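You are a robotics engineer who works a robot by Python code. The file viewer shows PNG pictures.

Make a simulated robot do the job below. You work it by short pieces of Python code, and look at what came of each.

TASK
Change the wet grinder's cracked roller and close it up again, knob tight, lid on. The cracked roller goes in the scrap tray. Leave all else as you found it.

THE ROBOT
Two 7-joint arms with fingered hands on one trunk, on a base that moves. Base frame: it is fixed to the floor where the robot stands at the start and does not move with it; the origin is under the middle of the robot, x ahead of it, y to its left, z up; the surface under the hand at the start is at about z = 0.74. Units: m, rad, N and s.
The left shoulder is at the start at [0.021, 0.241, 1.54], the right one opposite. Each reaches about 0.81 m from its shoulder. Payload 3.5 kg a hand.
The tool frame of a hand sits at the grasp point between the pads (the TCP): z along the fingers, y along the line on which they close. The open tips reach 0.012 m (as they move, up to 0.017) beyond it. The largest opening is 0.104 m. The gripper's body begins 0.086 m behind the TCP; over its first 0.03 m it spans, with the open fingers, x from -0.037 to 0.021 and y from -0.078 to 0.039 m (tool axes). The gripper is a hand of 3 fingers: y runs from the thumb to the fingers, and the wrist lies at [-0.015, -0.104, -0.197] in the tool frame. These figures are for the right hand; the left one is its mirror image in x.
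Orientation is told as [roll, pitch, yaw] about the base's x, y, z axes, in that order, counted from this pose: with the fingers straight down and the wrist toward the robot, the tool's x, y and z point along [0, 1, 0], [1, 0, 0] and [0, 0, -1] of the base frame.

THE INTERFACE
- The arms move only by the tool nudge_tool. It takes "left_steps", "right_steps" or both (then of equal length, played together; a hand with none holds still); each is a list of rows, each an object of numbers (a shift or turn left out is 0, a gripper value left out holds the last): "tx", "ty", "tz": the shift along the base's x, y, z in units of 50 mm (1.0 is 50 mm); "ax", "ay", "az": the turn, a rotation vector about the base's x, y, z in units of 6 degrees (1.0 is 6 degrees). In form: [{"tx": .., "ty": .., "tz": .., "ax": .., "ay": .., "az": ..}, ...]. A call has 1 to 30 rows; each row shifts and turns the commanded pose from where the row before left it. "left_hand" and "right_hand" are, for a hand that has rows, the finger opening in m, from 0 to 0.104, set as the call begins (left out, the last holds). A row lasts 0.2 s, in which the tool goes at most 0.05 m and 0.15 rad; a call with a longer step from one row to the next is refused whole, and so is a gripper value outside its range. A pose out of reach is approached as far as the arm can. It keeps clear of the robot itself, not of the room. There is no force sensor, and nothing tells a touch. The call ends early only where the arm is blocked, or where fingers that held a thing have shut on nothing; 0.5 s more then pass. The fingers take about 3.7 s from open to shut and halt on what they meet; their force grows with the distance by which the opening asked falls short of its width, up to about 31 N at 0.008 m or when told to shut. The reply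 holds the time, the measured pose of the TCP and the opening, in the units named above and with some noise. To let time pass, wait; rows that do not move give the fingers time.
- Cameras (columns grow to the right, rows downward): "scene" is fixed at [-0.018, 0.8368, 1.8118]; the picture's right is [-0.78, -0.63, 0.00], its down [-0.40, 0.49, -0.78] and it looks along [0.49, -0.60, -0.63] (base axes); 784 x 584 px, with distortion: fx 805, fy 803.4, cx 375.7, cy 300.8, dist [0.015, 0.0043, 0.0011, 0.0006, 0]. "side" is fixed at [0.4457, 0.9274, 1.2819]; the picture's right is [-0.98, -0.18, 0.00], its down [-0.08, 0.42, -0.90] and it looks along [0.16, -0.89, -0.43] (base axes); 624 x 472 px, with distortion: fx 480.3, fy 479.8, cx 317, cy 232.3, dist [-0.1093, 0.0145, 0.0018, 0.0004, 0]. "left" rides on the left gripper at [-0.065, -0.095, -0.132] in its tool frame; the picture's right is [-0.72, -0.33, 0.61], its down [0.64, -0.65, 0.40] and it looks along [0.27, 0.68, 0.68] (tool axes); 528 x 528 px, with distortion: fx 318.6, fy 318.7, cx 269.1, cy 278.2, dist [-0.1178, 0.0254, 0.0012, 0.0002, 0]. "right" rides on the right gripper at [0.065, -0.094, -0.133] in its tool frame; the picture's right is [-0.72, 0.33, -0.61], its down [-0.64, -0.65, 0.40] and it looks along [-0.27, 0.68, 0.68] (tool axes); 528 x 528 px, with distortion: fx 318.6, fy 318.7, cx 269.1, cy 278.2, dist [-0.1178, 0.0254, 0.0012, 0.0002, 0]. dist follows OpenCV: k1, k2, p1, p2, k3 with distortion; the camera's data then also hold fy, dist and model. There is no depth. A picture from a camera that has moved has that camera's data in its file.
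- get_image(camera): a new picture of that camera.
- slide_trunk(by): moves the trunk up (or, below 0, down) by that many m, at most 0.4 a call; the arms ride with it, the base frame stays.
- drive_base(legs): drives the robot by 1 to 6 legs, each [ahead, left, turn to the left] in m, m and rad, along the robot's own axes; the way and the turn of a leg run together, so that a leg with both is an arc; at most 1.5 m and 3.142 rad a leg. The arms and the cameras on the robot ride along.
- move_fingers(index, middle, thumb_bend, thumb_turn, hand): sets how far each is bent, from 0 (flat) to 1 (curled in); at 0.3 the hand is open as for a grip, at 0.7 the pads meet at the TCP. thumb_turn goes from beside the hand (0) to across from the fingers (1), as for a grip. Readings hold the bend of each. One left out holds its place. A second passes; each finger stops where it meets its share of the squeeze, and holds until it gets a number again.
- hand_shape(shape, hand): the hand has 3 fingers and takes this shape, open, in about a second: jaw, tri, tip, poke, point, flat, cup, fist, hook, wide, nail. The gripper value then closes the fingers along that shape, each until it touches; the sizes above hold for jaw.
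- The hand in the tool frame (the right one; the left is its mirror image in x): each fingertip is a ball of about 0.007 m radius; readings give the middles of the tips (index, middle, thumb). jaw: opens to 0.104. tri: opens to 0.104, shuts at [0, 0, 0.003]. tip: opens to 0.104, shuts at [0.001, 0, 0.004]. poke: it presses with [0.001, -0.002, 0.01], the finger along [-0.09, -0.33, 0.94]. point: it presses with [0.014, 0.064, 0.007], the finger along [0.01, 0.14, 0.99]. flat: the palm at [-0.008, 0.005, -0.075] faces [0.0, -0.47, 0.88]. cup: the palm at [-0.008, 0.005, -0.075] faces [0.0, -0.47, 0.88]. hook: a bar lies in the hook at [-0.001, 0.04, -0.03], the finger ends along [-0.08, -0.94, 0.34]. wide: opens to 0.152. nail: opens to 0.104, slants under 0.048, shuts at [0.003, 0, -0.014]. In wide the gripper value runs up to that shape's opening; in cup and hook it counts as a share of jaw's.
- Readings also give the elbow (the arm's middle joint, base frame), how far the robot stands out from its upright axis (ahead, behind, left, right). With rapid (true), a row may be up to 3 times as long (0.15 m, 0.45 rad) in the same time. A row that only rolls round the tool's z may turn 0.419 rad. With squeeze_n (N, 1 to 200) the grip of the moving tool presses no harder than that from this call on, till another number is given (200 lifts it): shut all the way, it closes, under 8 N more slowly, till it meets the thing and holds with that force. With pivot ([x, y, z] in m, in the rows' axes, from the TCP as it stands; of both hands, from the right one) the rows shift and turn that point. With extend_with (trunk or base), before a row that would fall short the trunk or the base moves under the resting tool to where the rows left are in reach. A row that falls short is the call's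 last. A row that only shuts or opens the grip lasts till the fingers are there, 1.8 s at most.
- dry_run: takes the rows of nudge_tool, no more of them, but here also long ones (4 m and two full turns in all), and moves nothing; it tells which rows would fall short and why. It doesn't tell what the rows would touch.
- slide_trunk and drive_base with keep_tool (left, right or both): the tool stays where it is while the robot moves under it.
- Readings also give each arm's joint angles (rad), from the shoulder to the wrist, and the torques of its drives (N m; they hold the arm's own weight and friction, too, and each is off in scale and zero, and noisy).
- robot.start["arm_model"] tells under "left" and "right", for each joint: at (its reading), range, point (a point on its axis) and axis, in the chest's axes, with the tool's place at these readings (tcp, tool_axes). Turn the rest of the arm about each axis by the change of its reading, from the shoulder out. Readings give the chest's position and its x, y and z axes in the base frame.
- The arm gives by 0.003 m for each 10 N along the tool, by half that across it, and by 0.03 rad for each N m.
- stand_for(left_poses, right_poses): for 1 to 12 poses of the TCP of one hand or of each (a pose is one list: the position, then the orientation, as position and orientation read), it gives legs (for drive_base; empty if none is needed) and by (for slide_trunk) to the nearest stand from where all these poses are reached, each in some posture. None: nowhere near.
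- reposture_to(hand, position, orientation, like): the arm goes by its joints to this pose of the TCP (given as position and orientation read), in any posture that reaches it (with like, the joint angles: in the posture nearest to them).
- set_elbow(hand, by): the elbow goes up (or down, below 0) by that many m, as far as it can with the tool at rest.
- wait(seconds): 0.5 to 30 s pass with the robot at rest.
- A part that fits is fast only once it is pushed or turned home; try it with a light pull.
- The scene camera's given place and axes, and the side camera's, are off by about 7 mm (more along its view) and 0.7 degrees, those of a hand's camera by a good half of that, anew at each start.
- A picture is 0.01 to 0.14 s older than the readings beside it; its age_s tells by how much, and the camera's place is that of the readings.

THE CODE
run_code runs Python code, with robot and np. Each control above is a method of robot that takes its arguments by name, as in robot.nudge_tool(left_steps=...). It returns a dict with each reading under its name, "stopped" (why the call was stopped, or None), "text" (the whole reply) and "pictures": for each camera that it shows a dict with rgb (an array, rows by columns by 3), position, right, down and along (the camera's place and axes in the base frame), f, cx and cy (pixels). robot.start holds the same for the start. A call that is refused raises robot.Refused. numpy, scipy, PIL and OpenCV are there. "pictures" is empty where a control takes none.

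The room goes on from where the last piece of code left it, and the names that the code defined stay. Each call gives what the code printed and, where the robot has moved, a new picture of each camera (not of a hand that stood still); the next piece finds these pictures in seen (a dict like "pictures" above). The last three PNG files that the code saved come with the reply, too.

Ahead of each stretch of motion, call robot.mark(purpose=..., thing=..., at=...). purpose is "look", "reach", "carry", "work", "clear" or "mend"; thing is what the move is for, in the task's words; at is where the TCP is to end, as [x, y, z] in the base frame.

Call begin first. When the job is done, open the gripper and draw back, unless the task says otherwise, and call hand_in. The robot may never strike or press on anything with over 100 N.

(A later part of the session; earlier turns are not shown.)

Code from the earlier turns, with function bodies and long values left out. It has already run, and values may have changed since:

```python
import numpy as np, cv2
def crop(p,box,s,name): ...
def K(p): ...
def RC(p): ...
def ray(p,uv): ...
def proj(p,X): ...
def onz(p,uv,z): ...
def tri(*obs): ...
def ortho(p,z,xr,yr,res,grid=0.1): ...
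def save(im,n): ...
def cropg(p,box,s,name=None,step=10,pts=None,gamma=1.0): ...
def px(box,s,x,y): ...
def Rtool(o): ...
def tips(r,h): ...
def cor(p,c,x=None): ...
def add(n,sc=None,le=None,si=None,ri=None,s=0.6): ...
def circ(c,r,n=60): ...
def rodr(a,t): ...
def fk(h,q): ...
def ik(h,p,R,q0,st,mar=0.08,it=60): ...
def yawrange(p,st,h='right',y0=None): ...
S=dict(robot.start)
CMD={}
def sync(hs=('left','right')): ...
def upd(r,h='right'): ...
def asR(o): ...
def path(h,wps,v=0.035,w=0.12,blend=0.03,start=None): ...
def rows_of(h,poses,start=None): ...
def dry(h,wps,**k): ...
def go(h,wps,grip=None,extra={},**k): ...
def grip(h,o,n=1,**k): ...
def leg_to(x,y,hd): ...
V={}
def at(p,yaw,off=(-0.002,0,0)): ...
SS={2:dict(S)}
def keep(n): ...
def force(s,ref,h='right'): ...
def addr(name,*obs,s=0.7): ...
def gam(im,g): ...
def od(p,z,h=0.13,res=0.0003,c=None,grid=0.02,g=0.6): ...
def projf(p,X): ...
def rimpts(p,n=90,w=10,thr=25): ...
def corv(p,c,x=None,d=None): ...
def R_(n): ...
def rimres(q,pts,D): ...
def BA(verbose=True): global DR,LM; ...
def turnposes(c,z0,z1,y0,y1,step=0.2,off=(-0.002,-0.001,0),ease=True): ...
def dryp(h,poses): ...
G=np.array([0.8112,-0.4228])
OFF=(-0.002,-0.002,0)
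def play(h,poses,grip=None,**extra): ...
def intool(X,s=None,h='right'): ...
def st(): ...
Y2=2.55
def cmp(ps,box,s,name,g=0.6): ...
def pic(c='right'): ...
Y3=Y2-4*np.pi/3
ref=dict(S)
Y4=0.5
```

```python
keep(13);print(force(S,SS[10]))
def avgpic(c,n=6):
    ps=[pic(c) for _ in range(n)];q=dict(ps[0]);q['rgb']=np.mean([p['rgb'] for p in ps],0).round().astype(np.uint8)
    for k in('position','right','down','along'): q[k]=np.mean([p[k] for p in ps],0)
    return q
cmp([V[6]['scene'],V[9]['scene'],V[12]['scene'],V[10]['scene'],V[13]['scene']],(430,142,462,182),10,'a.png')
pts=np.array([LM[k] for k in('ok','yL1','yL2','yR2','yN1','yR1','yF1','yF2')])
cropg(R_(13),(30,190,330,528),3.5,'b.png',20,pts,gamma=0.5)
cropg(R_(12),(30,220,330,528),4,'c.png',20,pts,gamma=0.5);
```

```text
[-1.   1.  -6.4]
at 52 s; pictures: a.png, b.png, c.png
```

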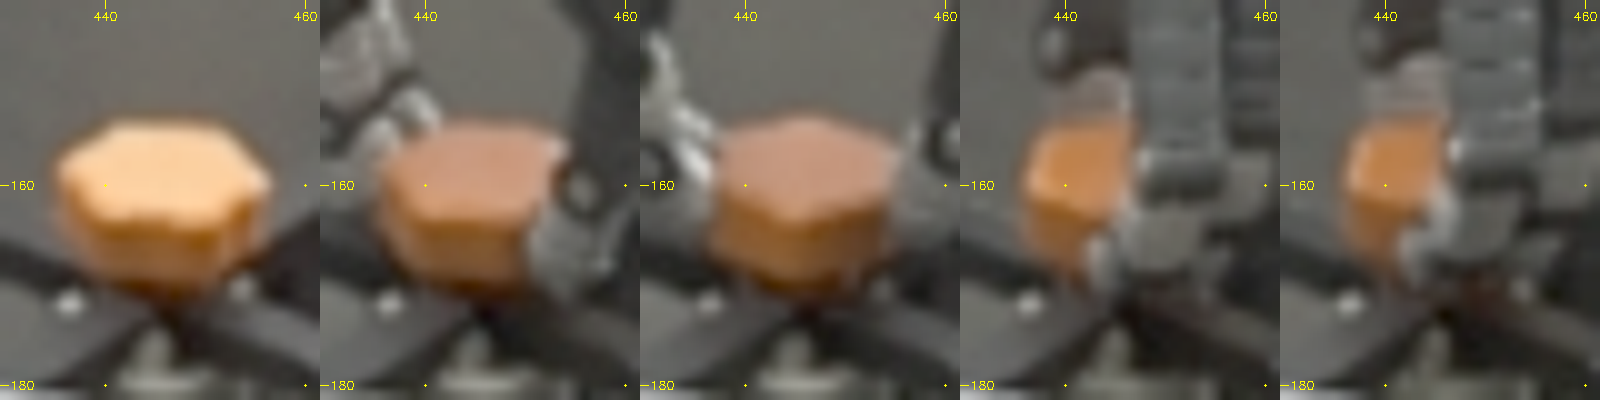

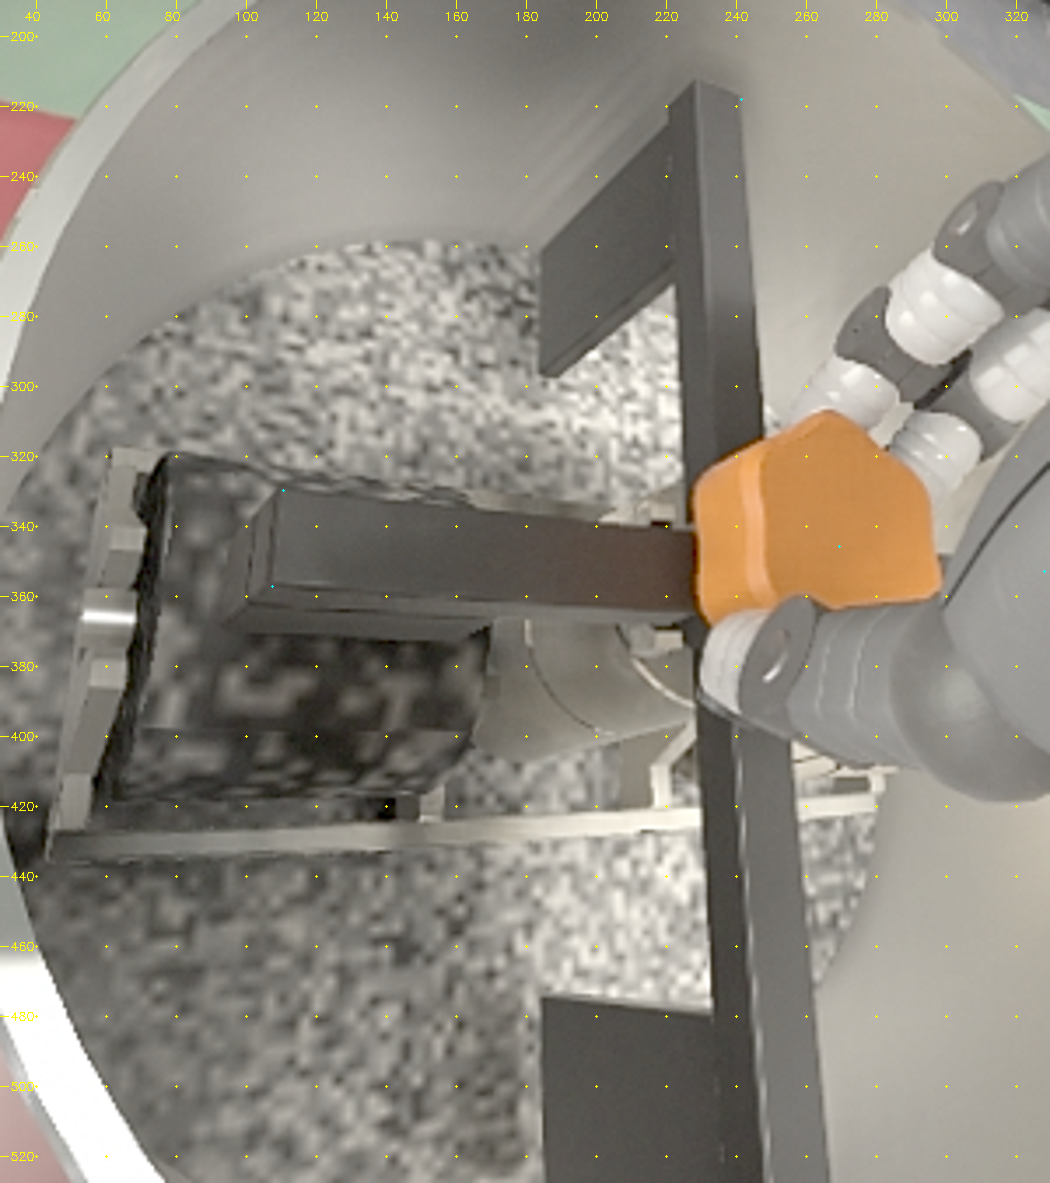

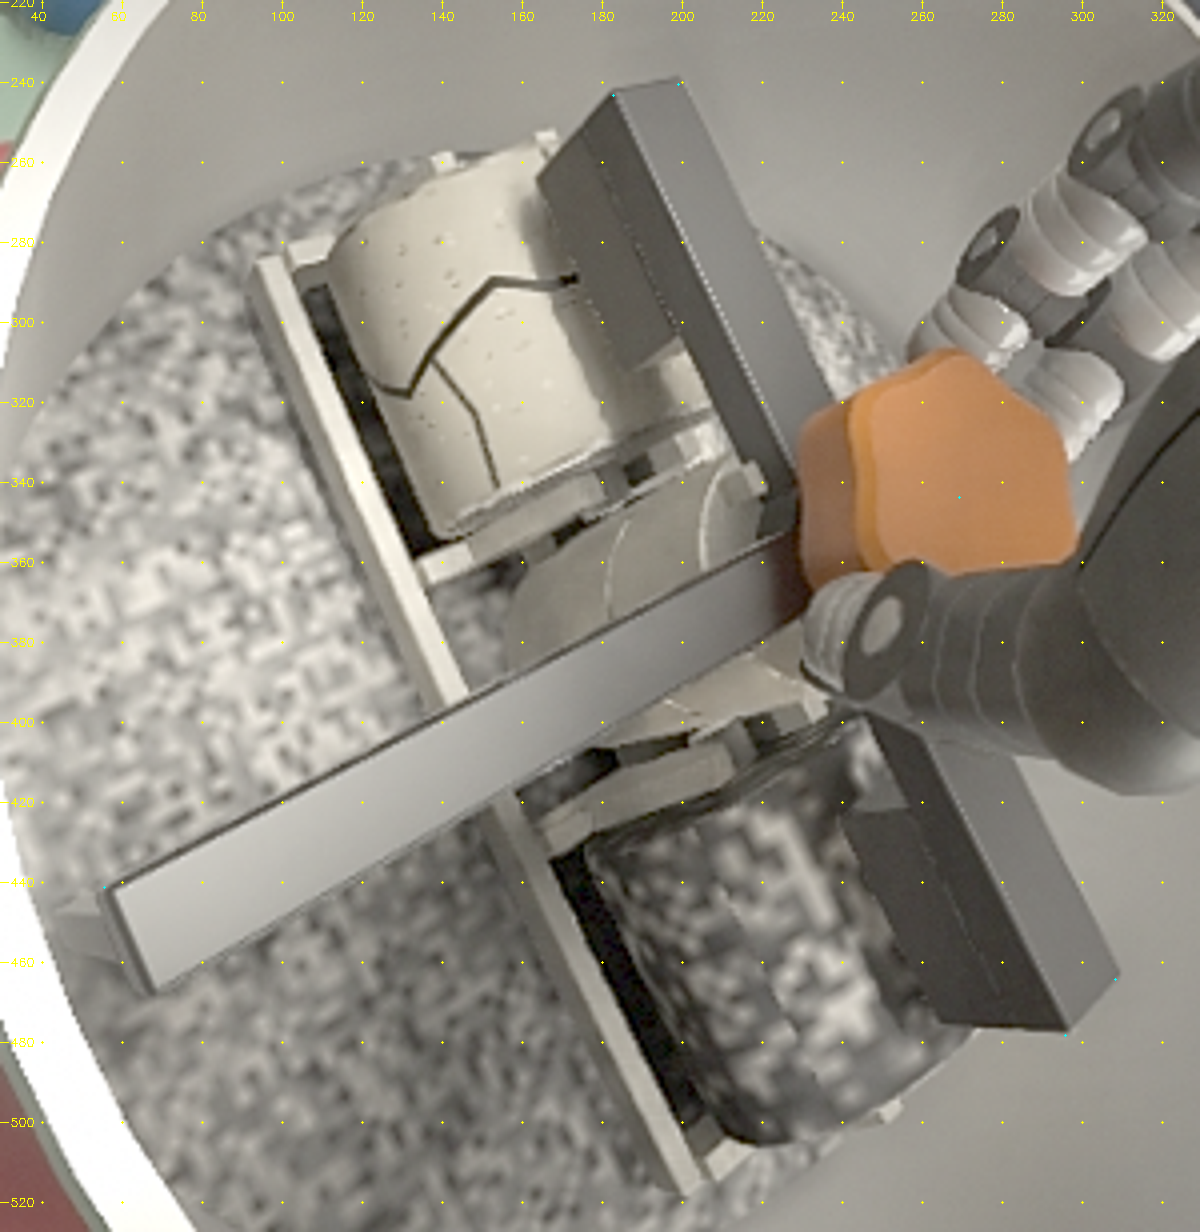

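```python
go('right',[(at([*G,0.988],Y2,OFF),Y2)],v=0.006)
grip('right',0.06)
play('right',turnposes(G,.988,.9862,Y2,Y3,0.28,OFF));st();ref=dict(S)
V[14]={'right':pic(),'scene':pic('scene')};SS[14]=dict(S)
grip('right',0.0);st();print(force(S,ref))
V[15]={'right':pic()};SS[15]=dict(S)
play('right',turnposes(G,.987,.9915,Y3,Y4,0.15,OFF));st()
```

```text
t 52.4 stopped: None | right [0.8086, -0.4238, 0.9862] [-0.012, 0.001, 2.548] open 0.0261 elbow [0.6295, -0.4767, 1.247] chest [0.2147, -0.2154, 1.3817]
t 54.0 stopped: None | right [0.8076, -0.4236, 0.9864] [-0.003, -0.001, 2.548] open 0.0592 elbow [0.6308, -0.4766, 1.2474] chest [0.2142, -0.2149, 1.3816]
t 57.8 stopped: None | right [0.8119, -0.4237, 0.9866] [0.001, -0.004, -1.644] open 0.0597 elbow [0.5371, -0.3653, 1.1284] chest [0.2156, -0.2145, 1.3801]
cmd [ 0.8131 -0.4249  0.9862] G in tool [-0.0008 -0.0008 -0.0018] tips [[0.0057, 0.037, 0.0031], [-0.0111, 0.0369, 0.004], [-0.0003, -0.0384, 0.0035]] 
q [0.506, 0.171, 0.393, 1.365, -0.721, -1.946, 1.573] tq [9.94, 7.03, -0.86, 4.19, -0.37, 0.09, -0.01]
t 59.7 stopped: None | right [0.8132, -0.4252, 0.9867] [0.001, -0.003, -1.638] open 0.0287 elbow [0.5371, -0.3653, 1.1284] chest [0.2161, -0.2145, 1.3801]
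cmd [ 0.8131 -0.4249  0.9862] G in tool [-0.0022 -0.0023 -0.0017] tips [[0.006, 0.0213, 0.0042], [-0.0118, 0.021, 0.0039], [0.0008, -0.024, 0.003]] 
q [0.506, 0.173, 0.393, 1.363, -0.719, -1.943, 1.571] tq [9.27, 5.56, -0.22, 4.45, -0.39, -0.34, -0.07]
[ 2.2 -0.4 -0.3]
t 63.3 stopped: None | right [0.8112, -0.4214, 0.9876] [-0.001, 0.004, 0.502] open 0.0266 elbow [0.4684, -0.5746, 1.1497] chest [0.2157, -0.2147, 1.3801]
cmd [ 0.812  -0.4201  0.9915] G in tool [-0.0012 -0.0007 -0.0008] tips [[0.006, 0.0213, 0.0042], [-0.012, 0.0209, 0.0039], [0.0015, -0.0253, 0.0028]] 
q [-0.161, 0.679, 0.401, 1.745, 0.778, -1.131, -0.11] tq [9.48, 17.67, 7.26, 6.83, 0.32, 1.63, 0.01]
at 63 s; pictures: scene, right, side
```

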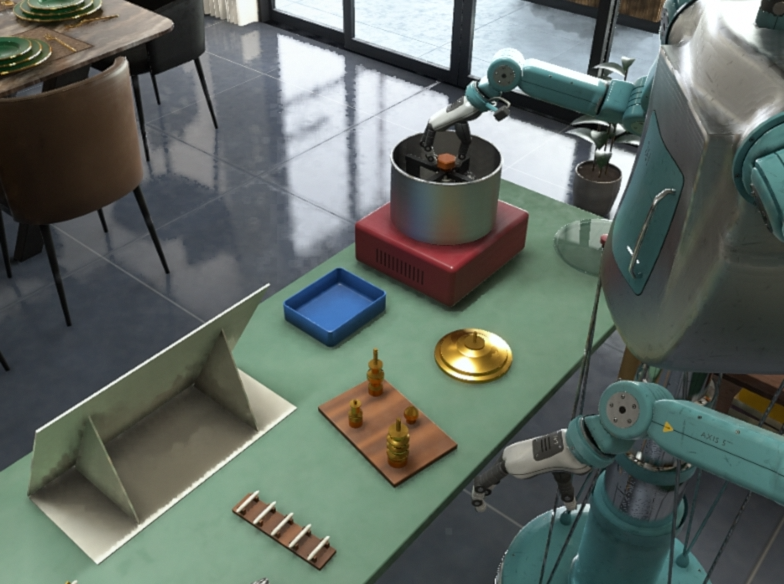

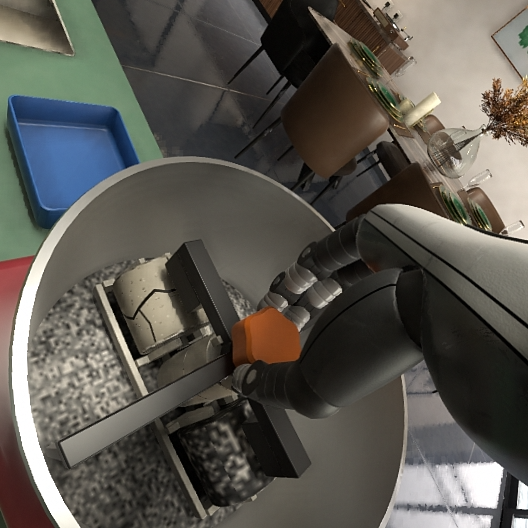

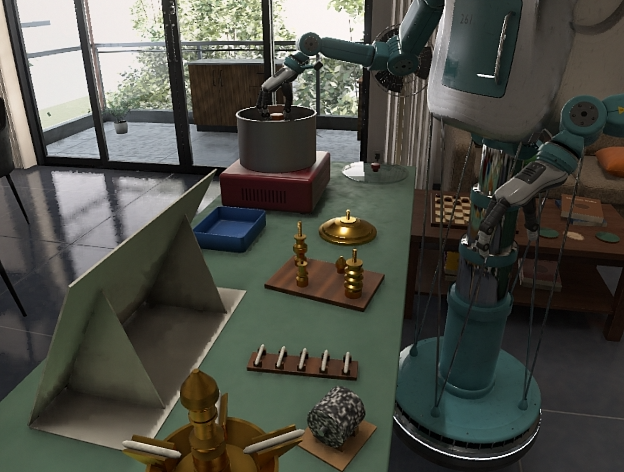

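```python
keep(16)
cmp([V[12]['right'],V[16]['right']],(195,285,315,410),6,'a.png')
def omask(p):
    a=np.asarray(p['rgb']).astype(float);return np.clip(((a[...,0]-a[...,2])/(a[...,0]+a[...,2]+20)-0.15)/0.25,0,1)*(a[...,0]>60)
def shift(a,b,box,mode=None):
    A=a[box[1]:box[3],box[0]:box[2]].astype(np.float32);B=b[box[1]:box[3],box[0]:box[2]].astype(np.float32)
    W=np.eye(2,3,dtype=np.float32);cc,W=cv2.findTransformECC(A,B,W,cv2.MOTION_TRANSLATION,(3,100,1e-5),None,3);return W[:,2].round(2),round(cc,2)
gr=lambda p:np.asarray(p['rgb']).mean(2)
for a,b in((12,16),(11,15),(10,13)):
    print(a,b,'knob',shift(omask(V[a]['right']),omask(V[b]['right']),(220,295,310,355)),'bg',shift(gr(V[a]['right']),gr(V[b]['right']),(160,280,225,400)))
print(projf(R_(16),[[*G,0.988],[*G,0.989]]))
```

```text
12 16 knob (array([ 2.18, -0.57], dtype=float32), 1.0) bg (array([ 1.2 , -0.03], dtype=float32), 0.99)
11 15 knob (array([ 2.19, -1.44], dtype=float32), 1.0) bg (array([ 0.84, -0.32], dtype=float32), 0.98)
10 13 knob (array([-3.58, -0.75], dtype=float32), 1.0) bg (array([-1.09,  0.28], dtype=float32), 0.98)
[[270.5726 344.2269]
 [271.6938 343.7608]]
at 63 s; pictures: a.png
```

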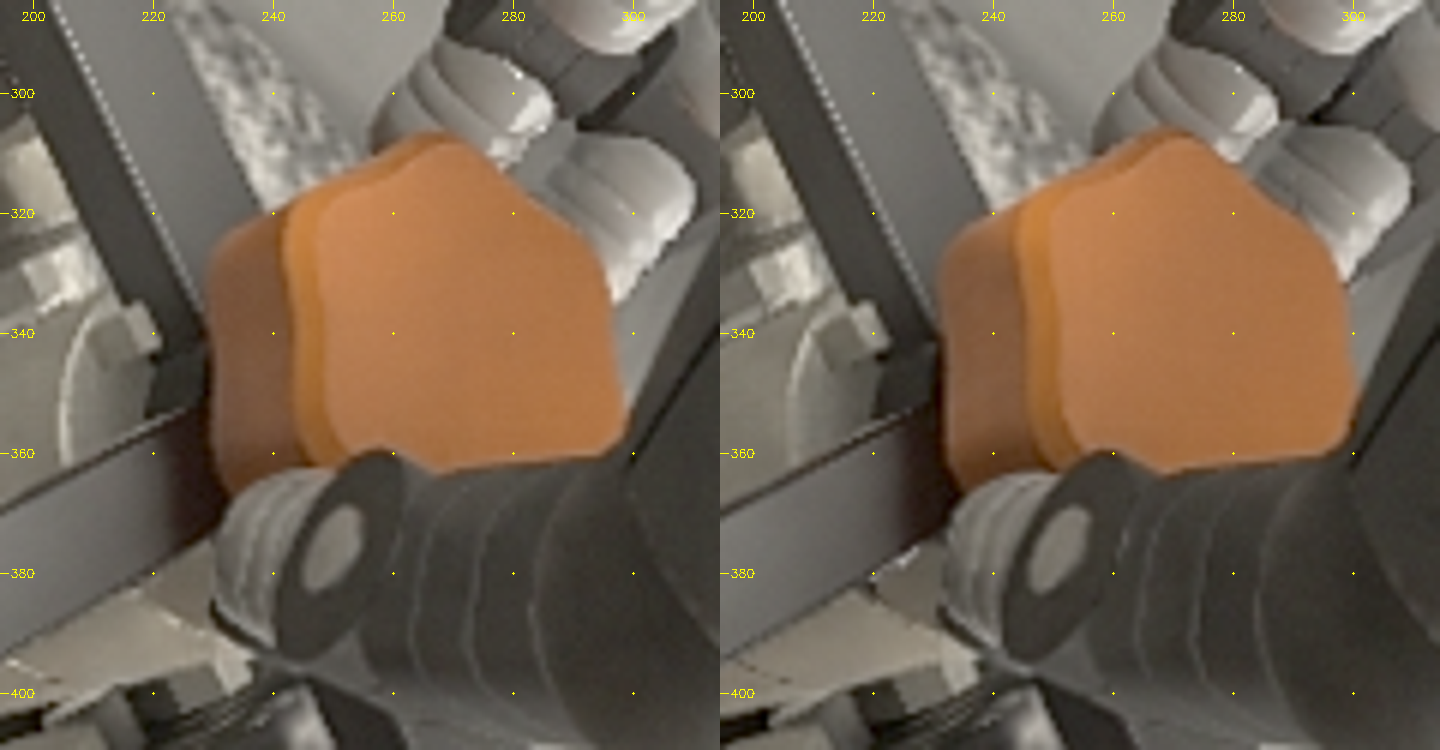

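```python
play('right',turnposes(G,.9915,.9925,Y4,Y2,0.15,OFF));st();print(force(S,SS[10]))
```

```text
t 66.6 stopped: None | right [0.8079, -0.4253, 0.9878] [-0.007, 0.004, 2.545] open 0.0263 elbow [0.6267, -0.4778, 1.2478] chest [0.2156, -0.2153, 1.3794]
cmd [ 0.8084 -0.4233  0.9925] G in tool [-0.0039 -0.0013 -0.0006] tips [[0.0065, 0.0192, 0.0034], [-0.012, 0.0209, 0.0039], [0.0015, -0.0253, 0.0028]] 
q [0.827, 0.806, -0.382, 0.569, 1.265, -1.906, -2.402] tq [14.9, 11.64, 4.4, 4.64, 1.18, -1.12, 0.0]
[-3.2  0.6 -7.4]
at 67 s; pictures: scene, right, side
```

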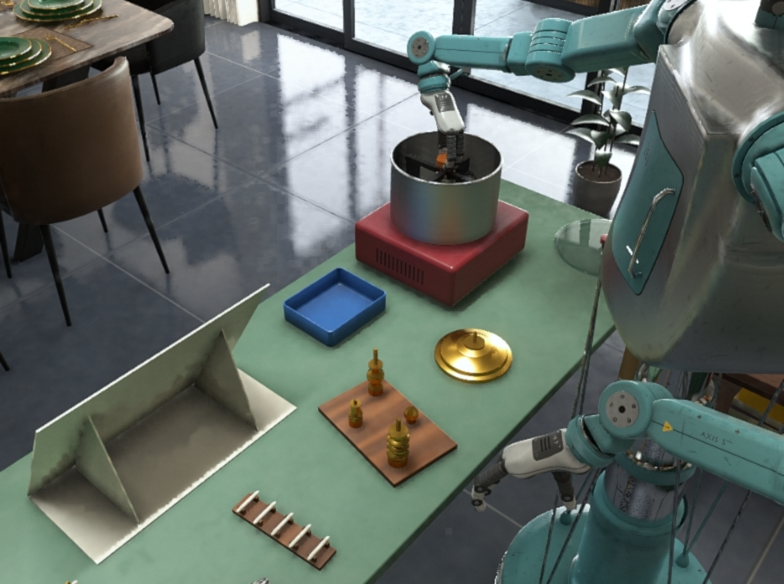

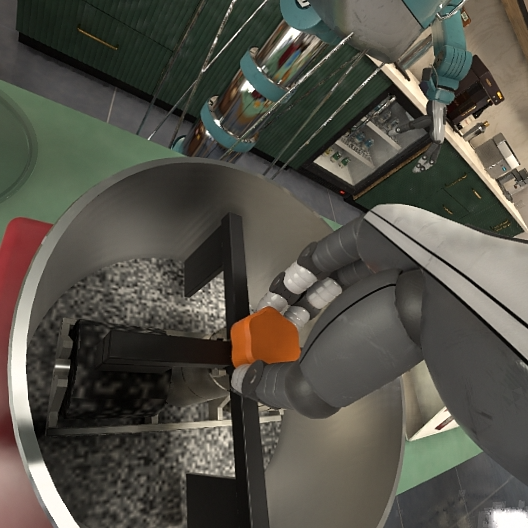

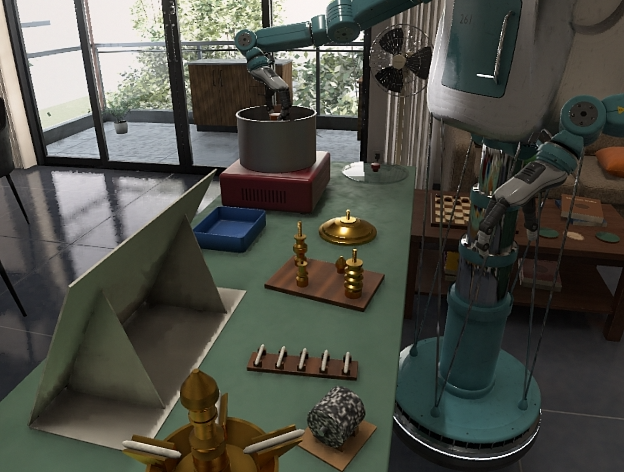

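```python
keep(17)
go('right',[(at([*G,0.989],Y2,OFF),Y2)],v=0.006)
grip('right',0.06)
play('right',turnposes(G,.989,.987,Y2,Y3,0.28,OFF));ref=dict(S)
grip('right',0.0);st();print(force(S,ref))
V[18]={'right':pic()};SS[18]=dict(S)
play('right',turnposes(G,.988,.9925,Y3,Y4,0.15,OFF));st()
```

```text
t 67.0 stopped: None | right [0.8078, -0.4253, 0.9874] [-0.007, 0.004, 2.545] open 0.0263 elbow [0.6282, -0.4803, 1.2498] chest [0.2169, -0.2154, 1.38]
t 68.4 stopped: None | right [0.8073, -0.4234, 0.989] [0.002, -0.001, 2.548] open 0.0609 elbow [0.6291, -0.4751, 1.2492] chest [0.2151, -0.2142, 1.3804]
t 72.0 stopped: None | right [0.8125, -0.4256, 0.9863] [-0.001, 0.001, -1.639] open 0.061 elbow [0.5341, -0.3734, 1.1316] chest [0.215, -0.2143, 1.3803]
t 73.9 stopped: None | right [0.8129, -0.4258, 0.986] [-0.002, -0.001, -1.637] open 0.0284 elbow [0.5356, -0.3751, 1.1302] chest [0.2152, -0.2145, 1.3803]
cmd [ 0.8131 -0.4249  0.987 ] G in tool [-0.0019 -0.0029 -0.0024] tips [[0.0069, 0.0213, 0.0037], [-0.0111, 0.0207, 0.0035], [0.0012, -0.0258, 0.0031]] 
q [0.489, 0.213, 0.342, 1.37, -0.651, -1.974, 1.599] tq [10.07, 5.44, -0.12, 4.97, -0.21, -0.19, -0.09]
[ 0.8 -1.7 -1. ]
t 77.5 stopped: None | right [0.8115, -0.4212, 0.9884] [-0.006, 0.0, 0.501] open 0.0242 elbow [0.4665, -0.5847, 1.1626] chest [0.2163, -0.2152, 1.3797]
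cmd [ 0.812  -0.4201  0.9925] G in tool [-0.0013 -0.001   0.    ] tips [[0.0047, 0.0208, 0.004], [-0.0111, 0.0207, 0.0035], [-0.0005, -0.0257, 0.004]] 
q [-0.188, 0.73, 0.372, 1.756, 0.798, -1.094, -0.056] tq [8.03, 18.04, 8.21, 6.34, 0.36, 1.54, 0.05]
at 77 s; pictures: scene, right, side
```

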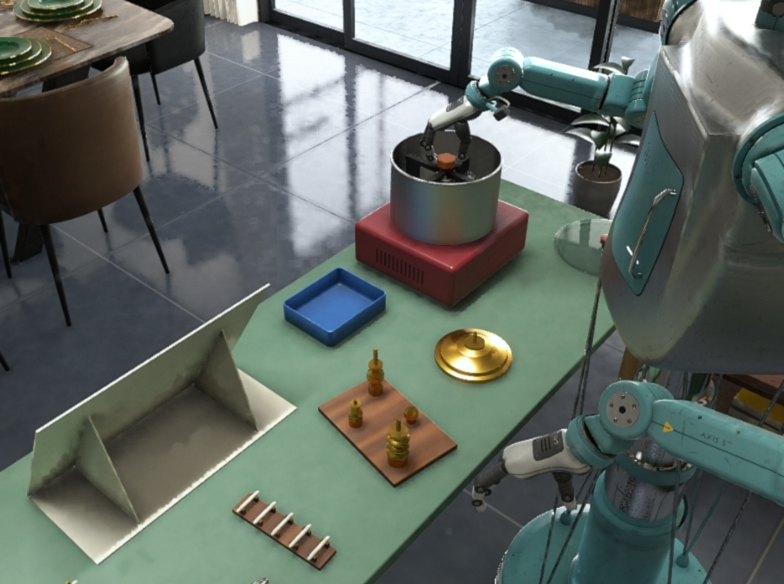

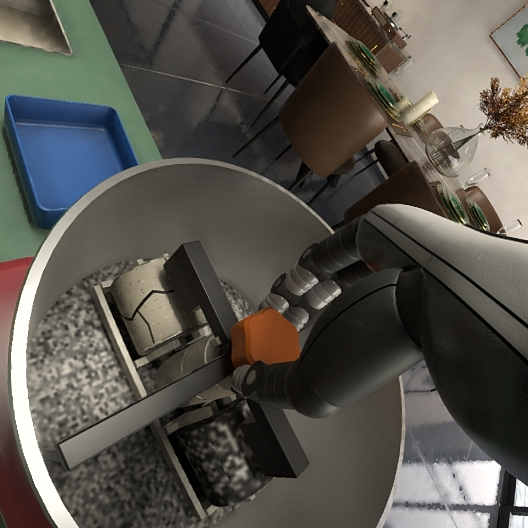

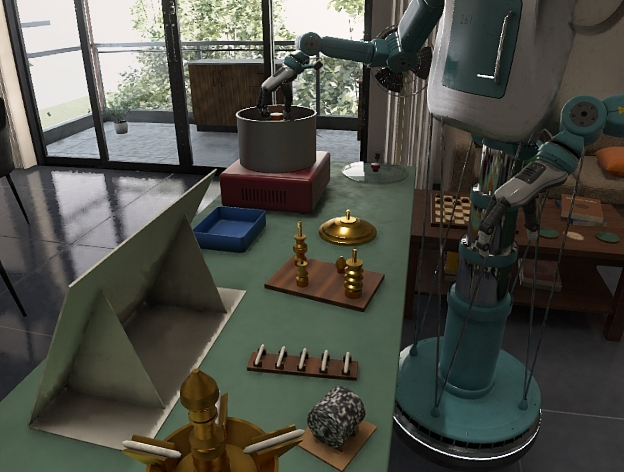

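```python
keep(19)
def rise(a,b): print(a,b,'knob',shift(omask(V[a]['right']),omask(V[b]['right']),(220,295,310,355)),'bg',shift(gr(V[a]['right']),gr(V[b]['right']),(160,280,225,400)))
rise(16,19);rise(15,18);rise(13,17)
play('right',turnposes(G,.9925,.9935,Y4,Y2,0.15,OFF));st();print(force(S,SS[10]))
```

```text
16 19 knob (array([-0.87,  0.67], dtype=float32), 1.0) bg (array([-1.68,  0.98], dtype=float32), 0.99)
15 18 knob (array([-1.82,  0.66], dtype=float32), 1.0) bg (array([-1.96,  0.73], dtype=float32), 0.98)
13 17 knob (array([ 2.32, -0.81], dtype=float32), 1.0) bg (array([ 0.72, -0.64], dtype=float32), 0.99)
t 80.8 stopped: None | right [0.8092, -0.4245, 0.9906] [-0.006, 0.0, 2.547] open 0.0243 elbow [0.6269, -0.4809, 1.2501] chest [0.2169, -0.2145, 1.3795]
cmd [ 0.8084 -0.4233  0.9935] G in tool [-0.0025 -0.0007  0.0022] tips [[0.0052, 0.0206, 0.0041], [-0.0111, 0.0207, 0.0035], [-0.0005, -0.0257, 0.004]] 
q [0.829, 0.817, -0.41, 0.578, 1.295, -1.906, -2.396] tq [15.9, 11.57, 4.46, 4.6, 1.32, -1.14, -0.01]
[-3.6  0.2 -8.6]
at 81 s; pictures: scene, right, side
```

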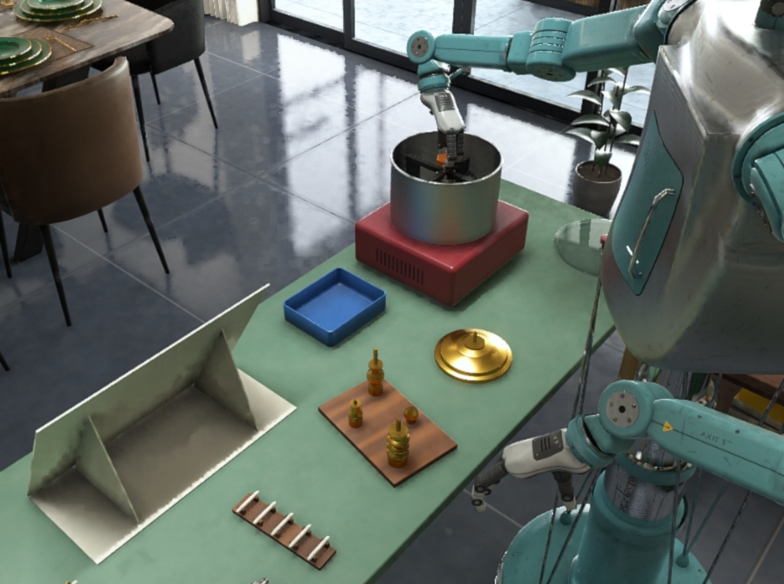

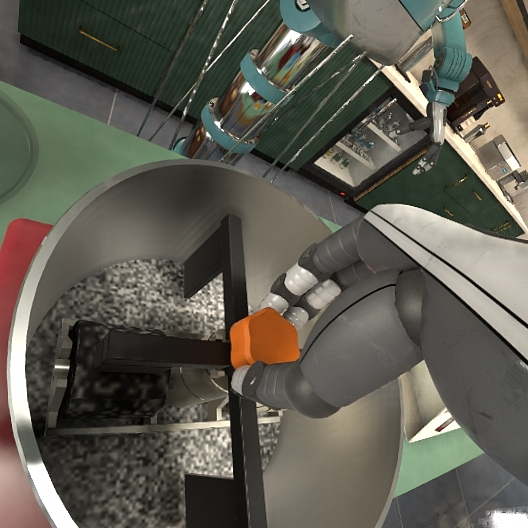

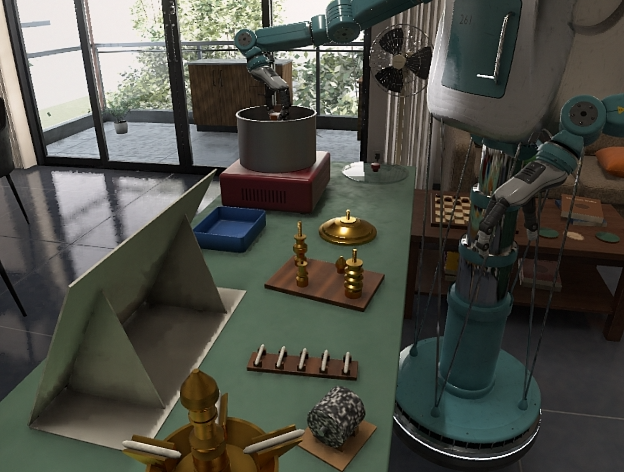

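```python
keep(20);rise(17,20);rise(13,20)
cmp([V[n]['scene'] for n in(10,13,17,20)],(430,146,455,178),14,'a.png')
cmp([V[n]['scene'] for n in(12,16,19)],(430,146,462,178),14,'b.png')
for n in(12,16,19):
    m=omask(V[n]['scene'])[146:178,442:451];print(n,(m.sum(1)*np.arange(32)).sum()/m.sum())
for n in(16,19):print(shift(gr(V[12]['scene']),gr(V[n]['scene']),(439,150,454,169)))
print(projf(cor(V[12]['scene'],'scene'),[[*G,0.988],[*G,0.989]]))
cmp([V[n]['right'] for n in(13,17,20)],(205,295,305,400),5,'c.png',0.45)
```

```text
17 20 knob (array([-0.8 ,  0.57], dtype=float32), 1.0) bg (array([-0.81,  1.04], dtype=float32), 0.99)
13 20 knob (array([ 1.53, -0.22], dtype=float32), 1.0) bg (array([0.03, 0.4 ], dtype=float32), 0.99)
12 15.650225253838459
16 15.213473748355556
19 15.123592868670046
(array([ 0.13, -0.35], dtype=float32), 0.98)
(array([ 0.13, -0.67], dtype=float32), 0.99)
[[445.7234 159.5873]
 [445.7493 159.1579]]
at 81 s; pictures: a.png, b.png, c.png
```

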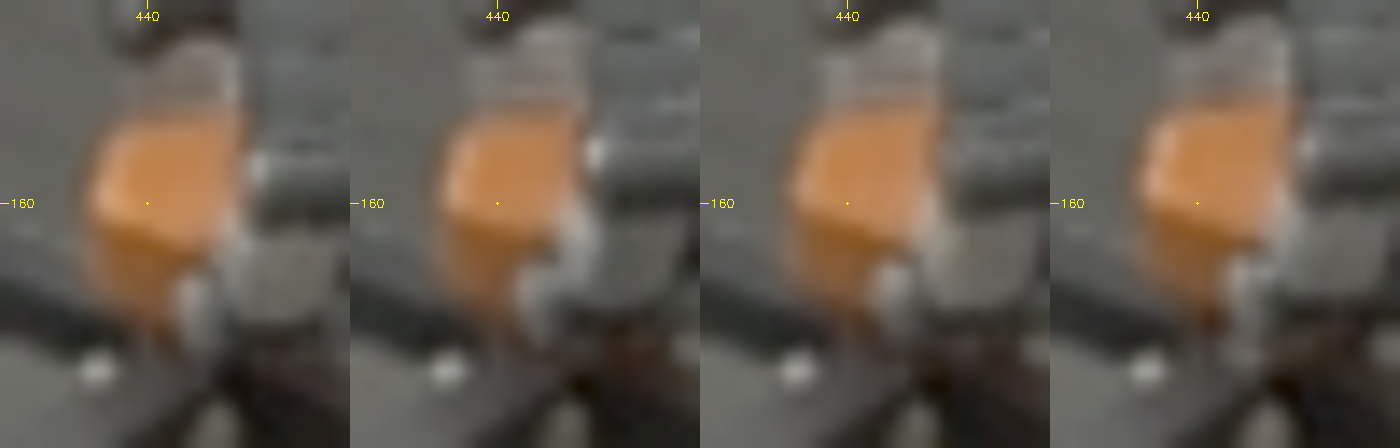

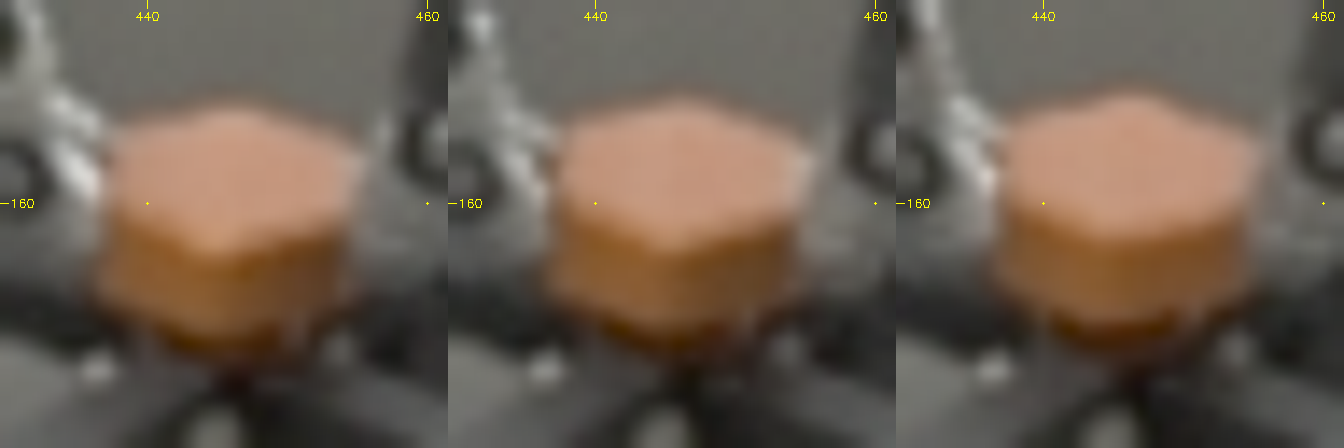

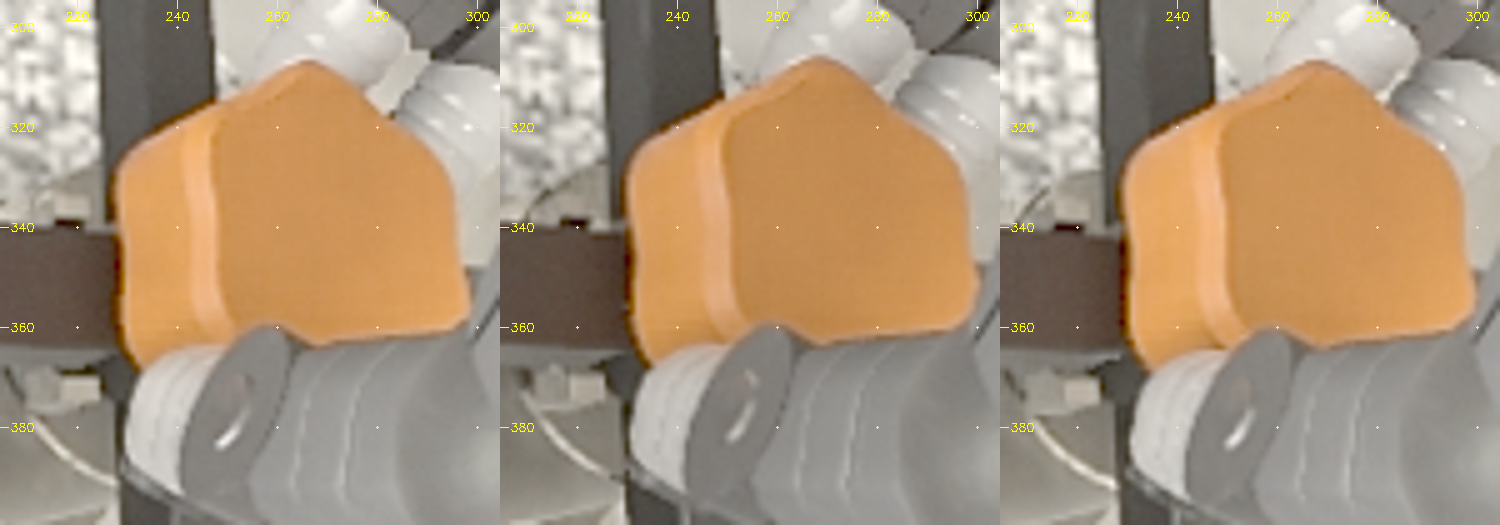

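```python
def stroke(zg,n):
    go('right',[(at([*G,zg+.002],Y2,OFF),Y2)],v=0.006)
    grip('right',0.06)
    r=play('right',turnposes(G,zg+.002,zg,Y2,Y3,0.28,OFF));assert not r['stopped']
    grip('right',0.0)
    V[n]={'right':pic()};SS[n]=dict(S)
    r=play('right',turnposes(G,zg+.001,zg+.0055,Y3,Y4,0.17,OFF));assert not r['stopped']
    F=force(S,SS[19]);lag=CMD['right'][0][2]-S['right_position'][2];print('mid',F,lag)
    V[n+1]={'right':pic(),'scene':pic('scene')};SS[n+1]=dict(S)
    if F[2]>5 or lag<0.0012: return 'mid'
    r=play('right',turnposes(G,zg+.0055,zg+.0065,Y4,Y2,0.17,OFF));assert not r['stopped']
    F=force(S,SS[17]);lag=CMD['right'][0][2]-S['right_position'][2];print('end',F,lag)
    if F[2]>5 or lag<0.0012: return 'end'
print(stroke(0.988,21));st()
```

```text
t 81.2 stopped: None | right [0.809, -0.4244, 0.9902] [-0.006, 0.001, 2.547] open 0.0243 elbow [0.6277, -0.4791, 1.249] chest [0.217, -0.2148, 1.3801]
t 82.6 stopped: None | right [0.8069, -0.4231, 0.9911] [0.003, -0.001, 2.552] open 0.0606 elbow [0.6304, -0.4796, 1.2496] chest [0.2143, -0.2143, 1.3807]
t 86.3 stopped: None | right [0.8124, -0.4255, 0.9894] [0.002, 0.001, -1.641] open 0.0606 elbow [0.5387, -0.3779, 1.1304] chest [0.2142, -0.2145, 1.381]
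t 88.2 stopped: None | right [0.8128, -0.4251, 0.989] [-0.002, 0.002, -1.641] open 0.0285 elbow [0.5387, -0.3779, 1.1304] chest [0.2145, -0.2143, 1.381]
t 91.4 stopped: None | right [0.811, -0.4208, 0.9915] [-0.004, 0.002, 0.5] open 0.0244 elbow [0.4662, -0.5717, 1.1504] chest [0.2152, -0.2153, 1.3824]
mid [ 1.  -2.5  5.1] 0.0019999999999998908
mid
cmd [ 0.812  -0.4201  0.9935] G in tool [-0.0018 -0.0008  0.0031] tips [[0.0075, 0.0202, 0.0039], [-0.0108, 0.0209, 0.0046], [-0.0002, -0.0253, 0.0032]] 
q [-0.157, 0.672, 0.41, 1.759, 0.77, -1.145, -0.11] tq [7.24, 15.31, 5.8, 5.9, 0.65, 0.94, 0.06]
at 91 s; pictures: scene, right, side
```

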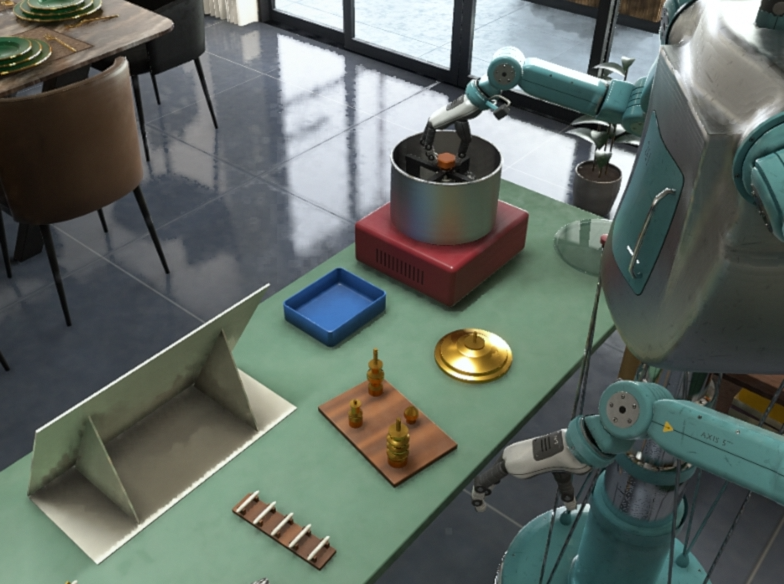

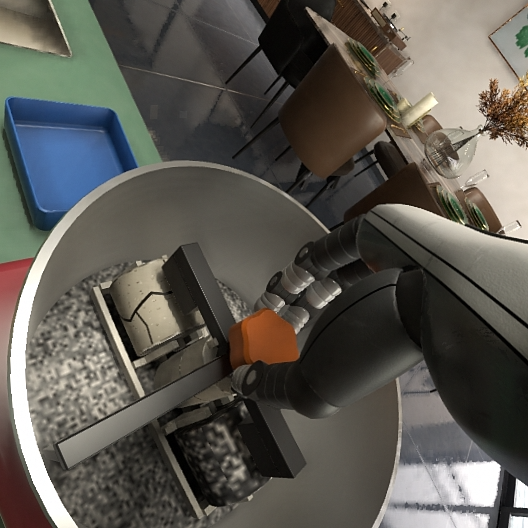

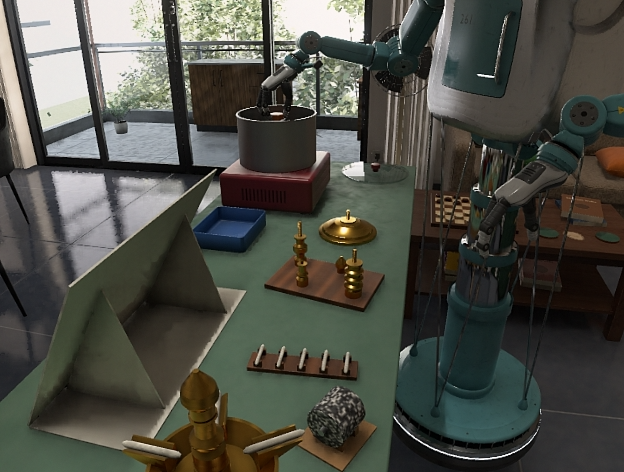

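```python
print(shift(gr(V[12]['scene']),gr(seen['scene']),(439,149,454,169)))
ref=dict(S)
go('right',[(at([*G,0.9965],Y4,OFF),Y4)],v=0.004);st();print(force(S,ref))
print(shift(gr(V[12]['scene']),gr(pic('scene')),(439,149,454,169)))
```

```text
(array([ 0.3, -1. ], dtype=float32), 0.98)
t 91.8 stopped: None | right [0.8109, -0.4208, 0.9919] [-0.002, 0.002, 0.502] open 0.024 elbow [0.4662, -0.5717, 1.1504] chest [0.2166, -0.216, 1.381]
cmd [ 0.812  -0.4201  0.9965] G in tool [-0.0019 -0.0007  0.0035] tips [[0.0075, 0.0202, 0.0039], [-0.0108, 0.0209, 0.0046], [-0.0002, -0.0253, 0.0032]] 
q [-0.159, 0.674, 0.412, 1.763, 0.77, -1.152, -0.105] tq [8.32, 16.76, 7.5, 7.66, 0.57, 1.35, 0.09]
[ 0.8  1.2 -6. ]
(array([ 0.32, -0.97], dtype=float32), 0.97)
at 92 s; pictures: scene, side
```

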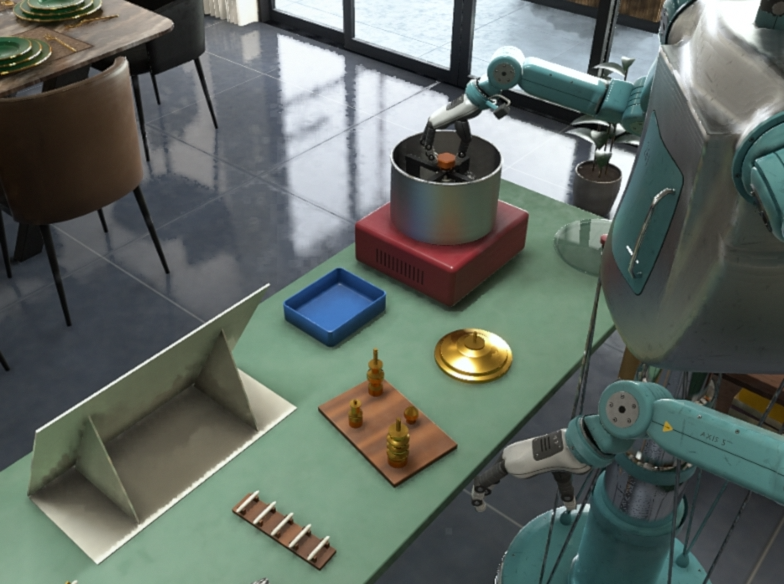

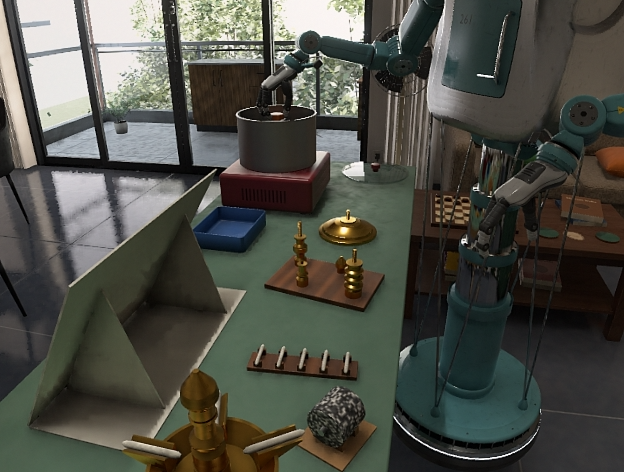

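```python
play('right',turnposes(G,.9955,.9955,Y4,Y2,0.17,OFF));st();print(force(S,SS[17]))
```

```text
t 95.1 stopped: None | right [0.809, -0.4241, 0.9926] [-0.005, -0.002, 2.548] open 0.0235 elbow [0.6302, -0.4804, 1.2483] chest [0.2163, -0.2162, 1.3811]
cmd [ 0.8084 -0.4233  0.9955] G in tool [-0.0023 -0.0011  0.0042] tips [[0.0075, 0.0202, 0.0039], [-0.0108, 0.0209, 0.0046], [0.001, -0.0248, 0.0036]] 
q [0.826, 0.81, -0.379, 0.585, 1.269, -1.918, -2.393] tq [14.47, 12.03, 4.6, 5.0, 1.34, -1.07, 0.07]
[-0.1 -0.3 -0.3]
at 95 s; pictures: scene, right, side
```

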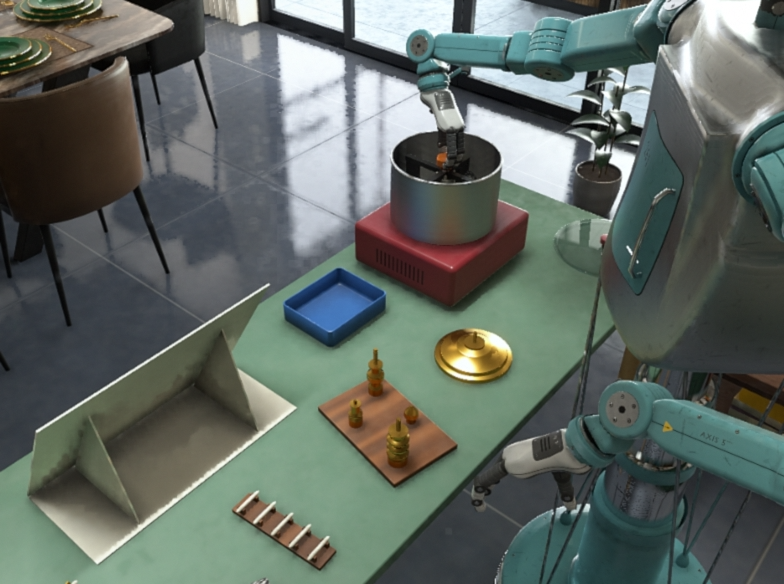

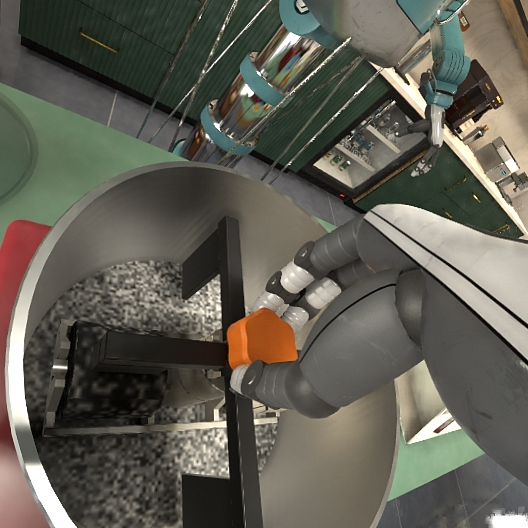

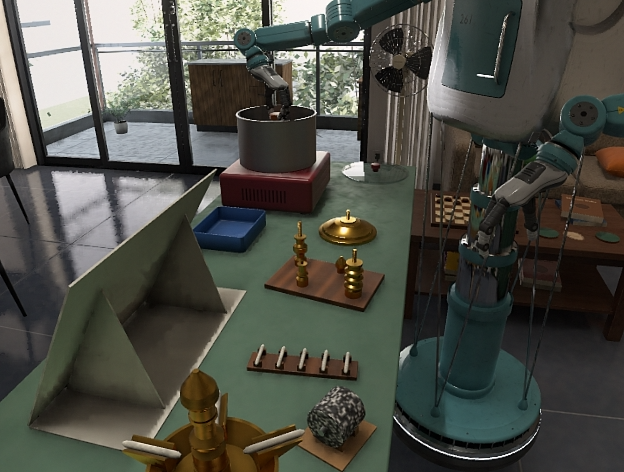

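```python
keep(23)
def stroke(zg,n,expect):
    go('right',[(at([*G,zg+.003],Y2,OFF),Y2)],v=0.006)
    grip('right',0.06)
    r=play('right',turnposes(G,zg+.003,zg,Y2,Y3,0.28,OFF));assert not r['stopped']
    grip('right',0.0)
    V[n]={'right':pic()};SS[n]=dict(S)
    r=play('right',turnposes(G,zg+.001,zg+.0065,Y3,Y4,0.17,OFF));assert not r['stopped']
    F=force(S,SS[19]);lag=CMD['right'][0][2]-S['right_position'][2]
    V[n+1]={'right':pic(),'scene':pic('scene')};SS[n+1]=dict(S)
    sh=shift(gr(V[12]['scene']),gr(V[n+1]['scene']),(439,148,454,169))[0][1];print('mid',F,lag,sh)
    if sh<expect-0.4: return 'mid'
    r=play('right',turnposes(G,zg+.0065,zg+.0075,Y4,Y2,0.17,OFF));assert not r['stopped']
    F=force(S,SS[17]);lag=CMD['right'][0][2]-S['right_position'][2];print('end',F,lag)
    if F[2]>5 or lag<0.0012: return 'end'
print(stroke(0.9885,24,-1.35));st()
```

```text
t 95.9 stopped: None | right [0.8091, -0.4242, 0.9921] [-0.011, 0.0, 2.553] open 0.0236 elbow [0.6296, -0.4752, 1.2468] chest [0.2155, -0.2155, 1.3809]
t 97.3 stopped: None | right [0.8076, -0.4221, 0.9918] [-0.005, -0.002, 2.554] open 0.0622 elbow [0.6282, -0.4829, 1.2476] chest [0.2156, -0.2137, 1.3809]
t 100.9 stopped: None | right [0.8124, -0.4252, 0.9896] [-0.004, -0.003, -1.638] open 0.0597 elbow [0.5375, -0.3737, 1.1314] chest [0.2158, -0.2136, 1.3805]
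t 102.8 stopped: None | right [0.8125, -0.4253, 0.9891] [-0.006, -0.004, -1.635] open 0.0286 elbow [0.5375, -0.3737, 1.1314] chest [0.2157, -0.2138, 1.3805]
t 106.1 stopped: None | right [0.8124, -0.4217, 0.9906] [-0.003, -0.001, 0.506] open 0.0259 elbow [0.4662, -0.5877, 1.161] chest [0.2167, -0.2143, 1.38]
mid [ 1.8 -2.2 -0.3] 0.0043999999999999595 -1.38
t 109.2 stopped: None | right [0.8079, -0.4235, 0.9962] [-0.005, -0.002, 2.557] open 0.0256 elbow [0.6304, -0.4823, 1.2503] chest [0.2165, -0.2141, 1.3796]
end [ 2.5  0.2 13.1] -0.00019999999999997797
end
cmd [ 0.8084 -0.4233  0.996 ] G in tool [-0.0024 -0.0024  0.0078] tips [[0.0068, 0.0201, 0.0045], [-0.0111, 0.0201, 0.0042], [0.0018, -0.025, 0.0033]] 
q [0.829, 0.819, -0.401, 0.597, 1.292, -1.922, -2.388] tq [9.03, 9.32, 2.54, 2.78, 0.51, -0.51, -0.04]
at 109 s; pictures: scene, right, side
```

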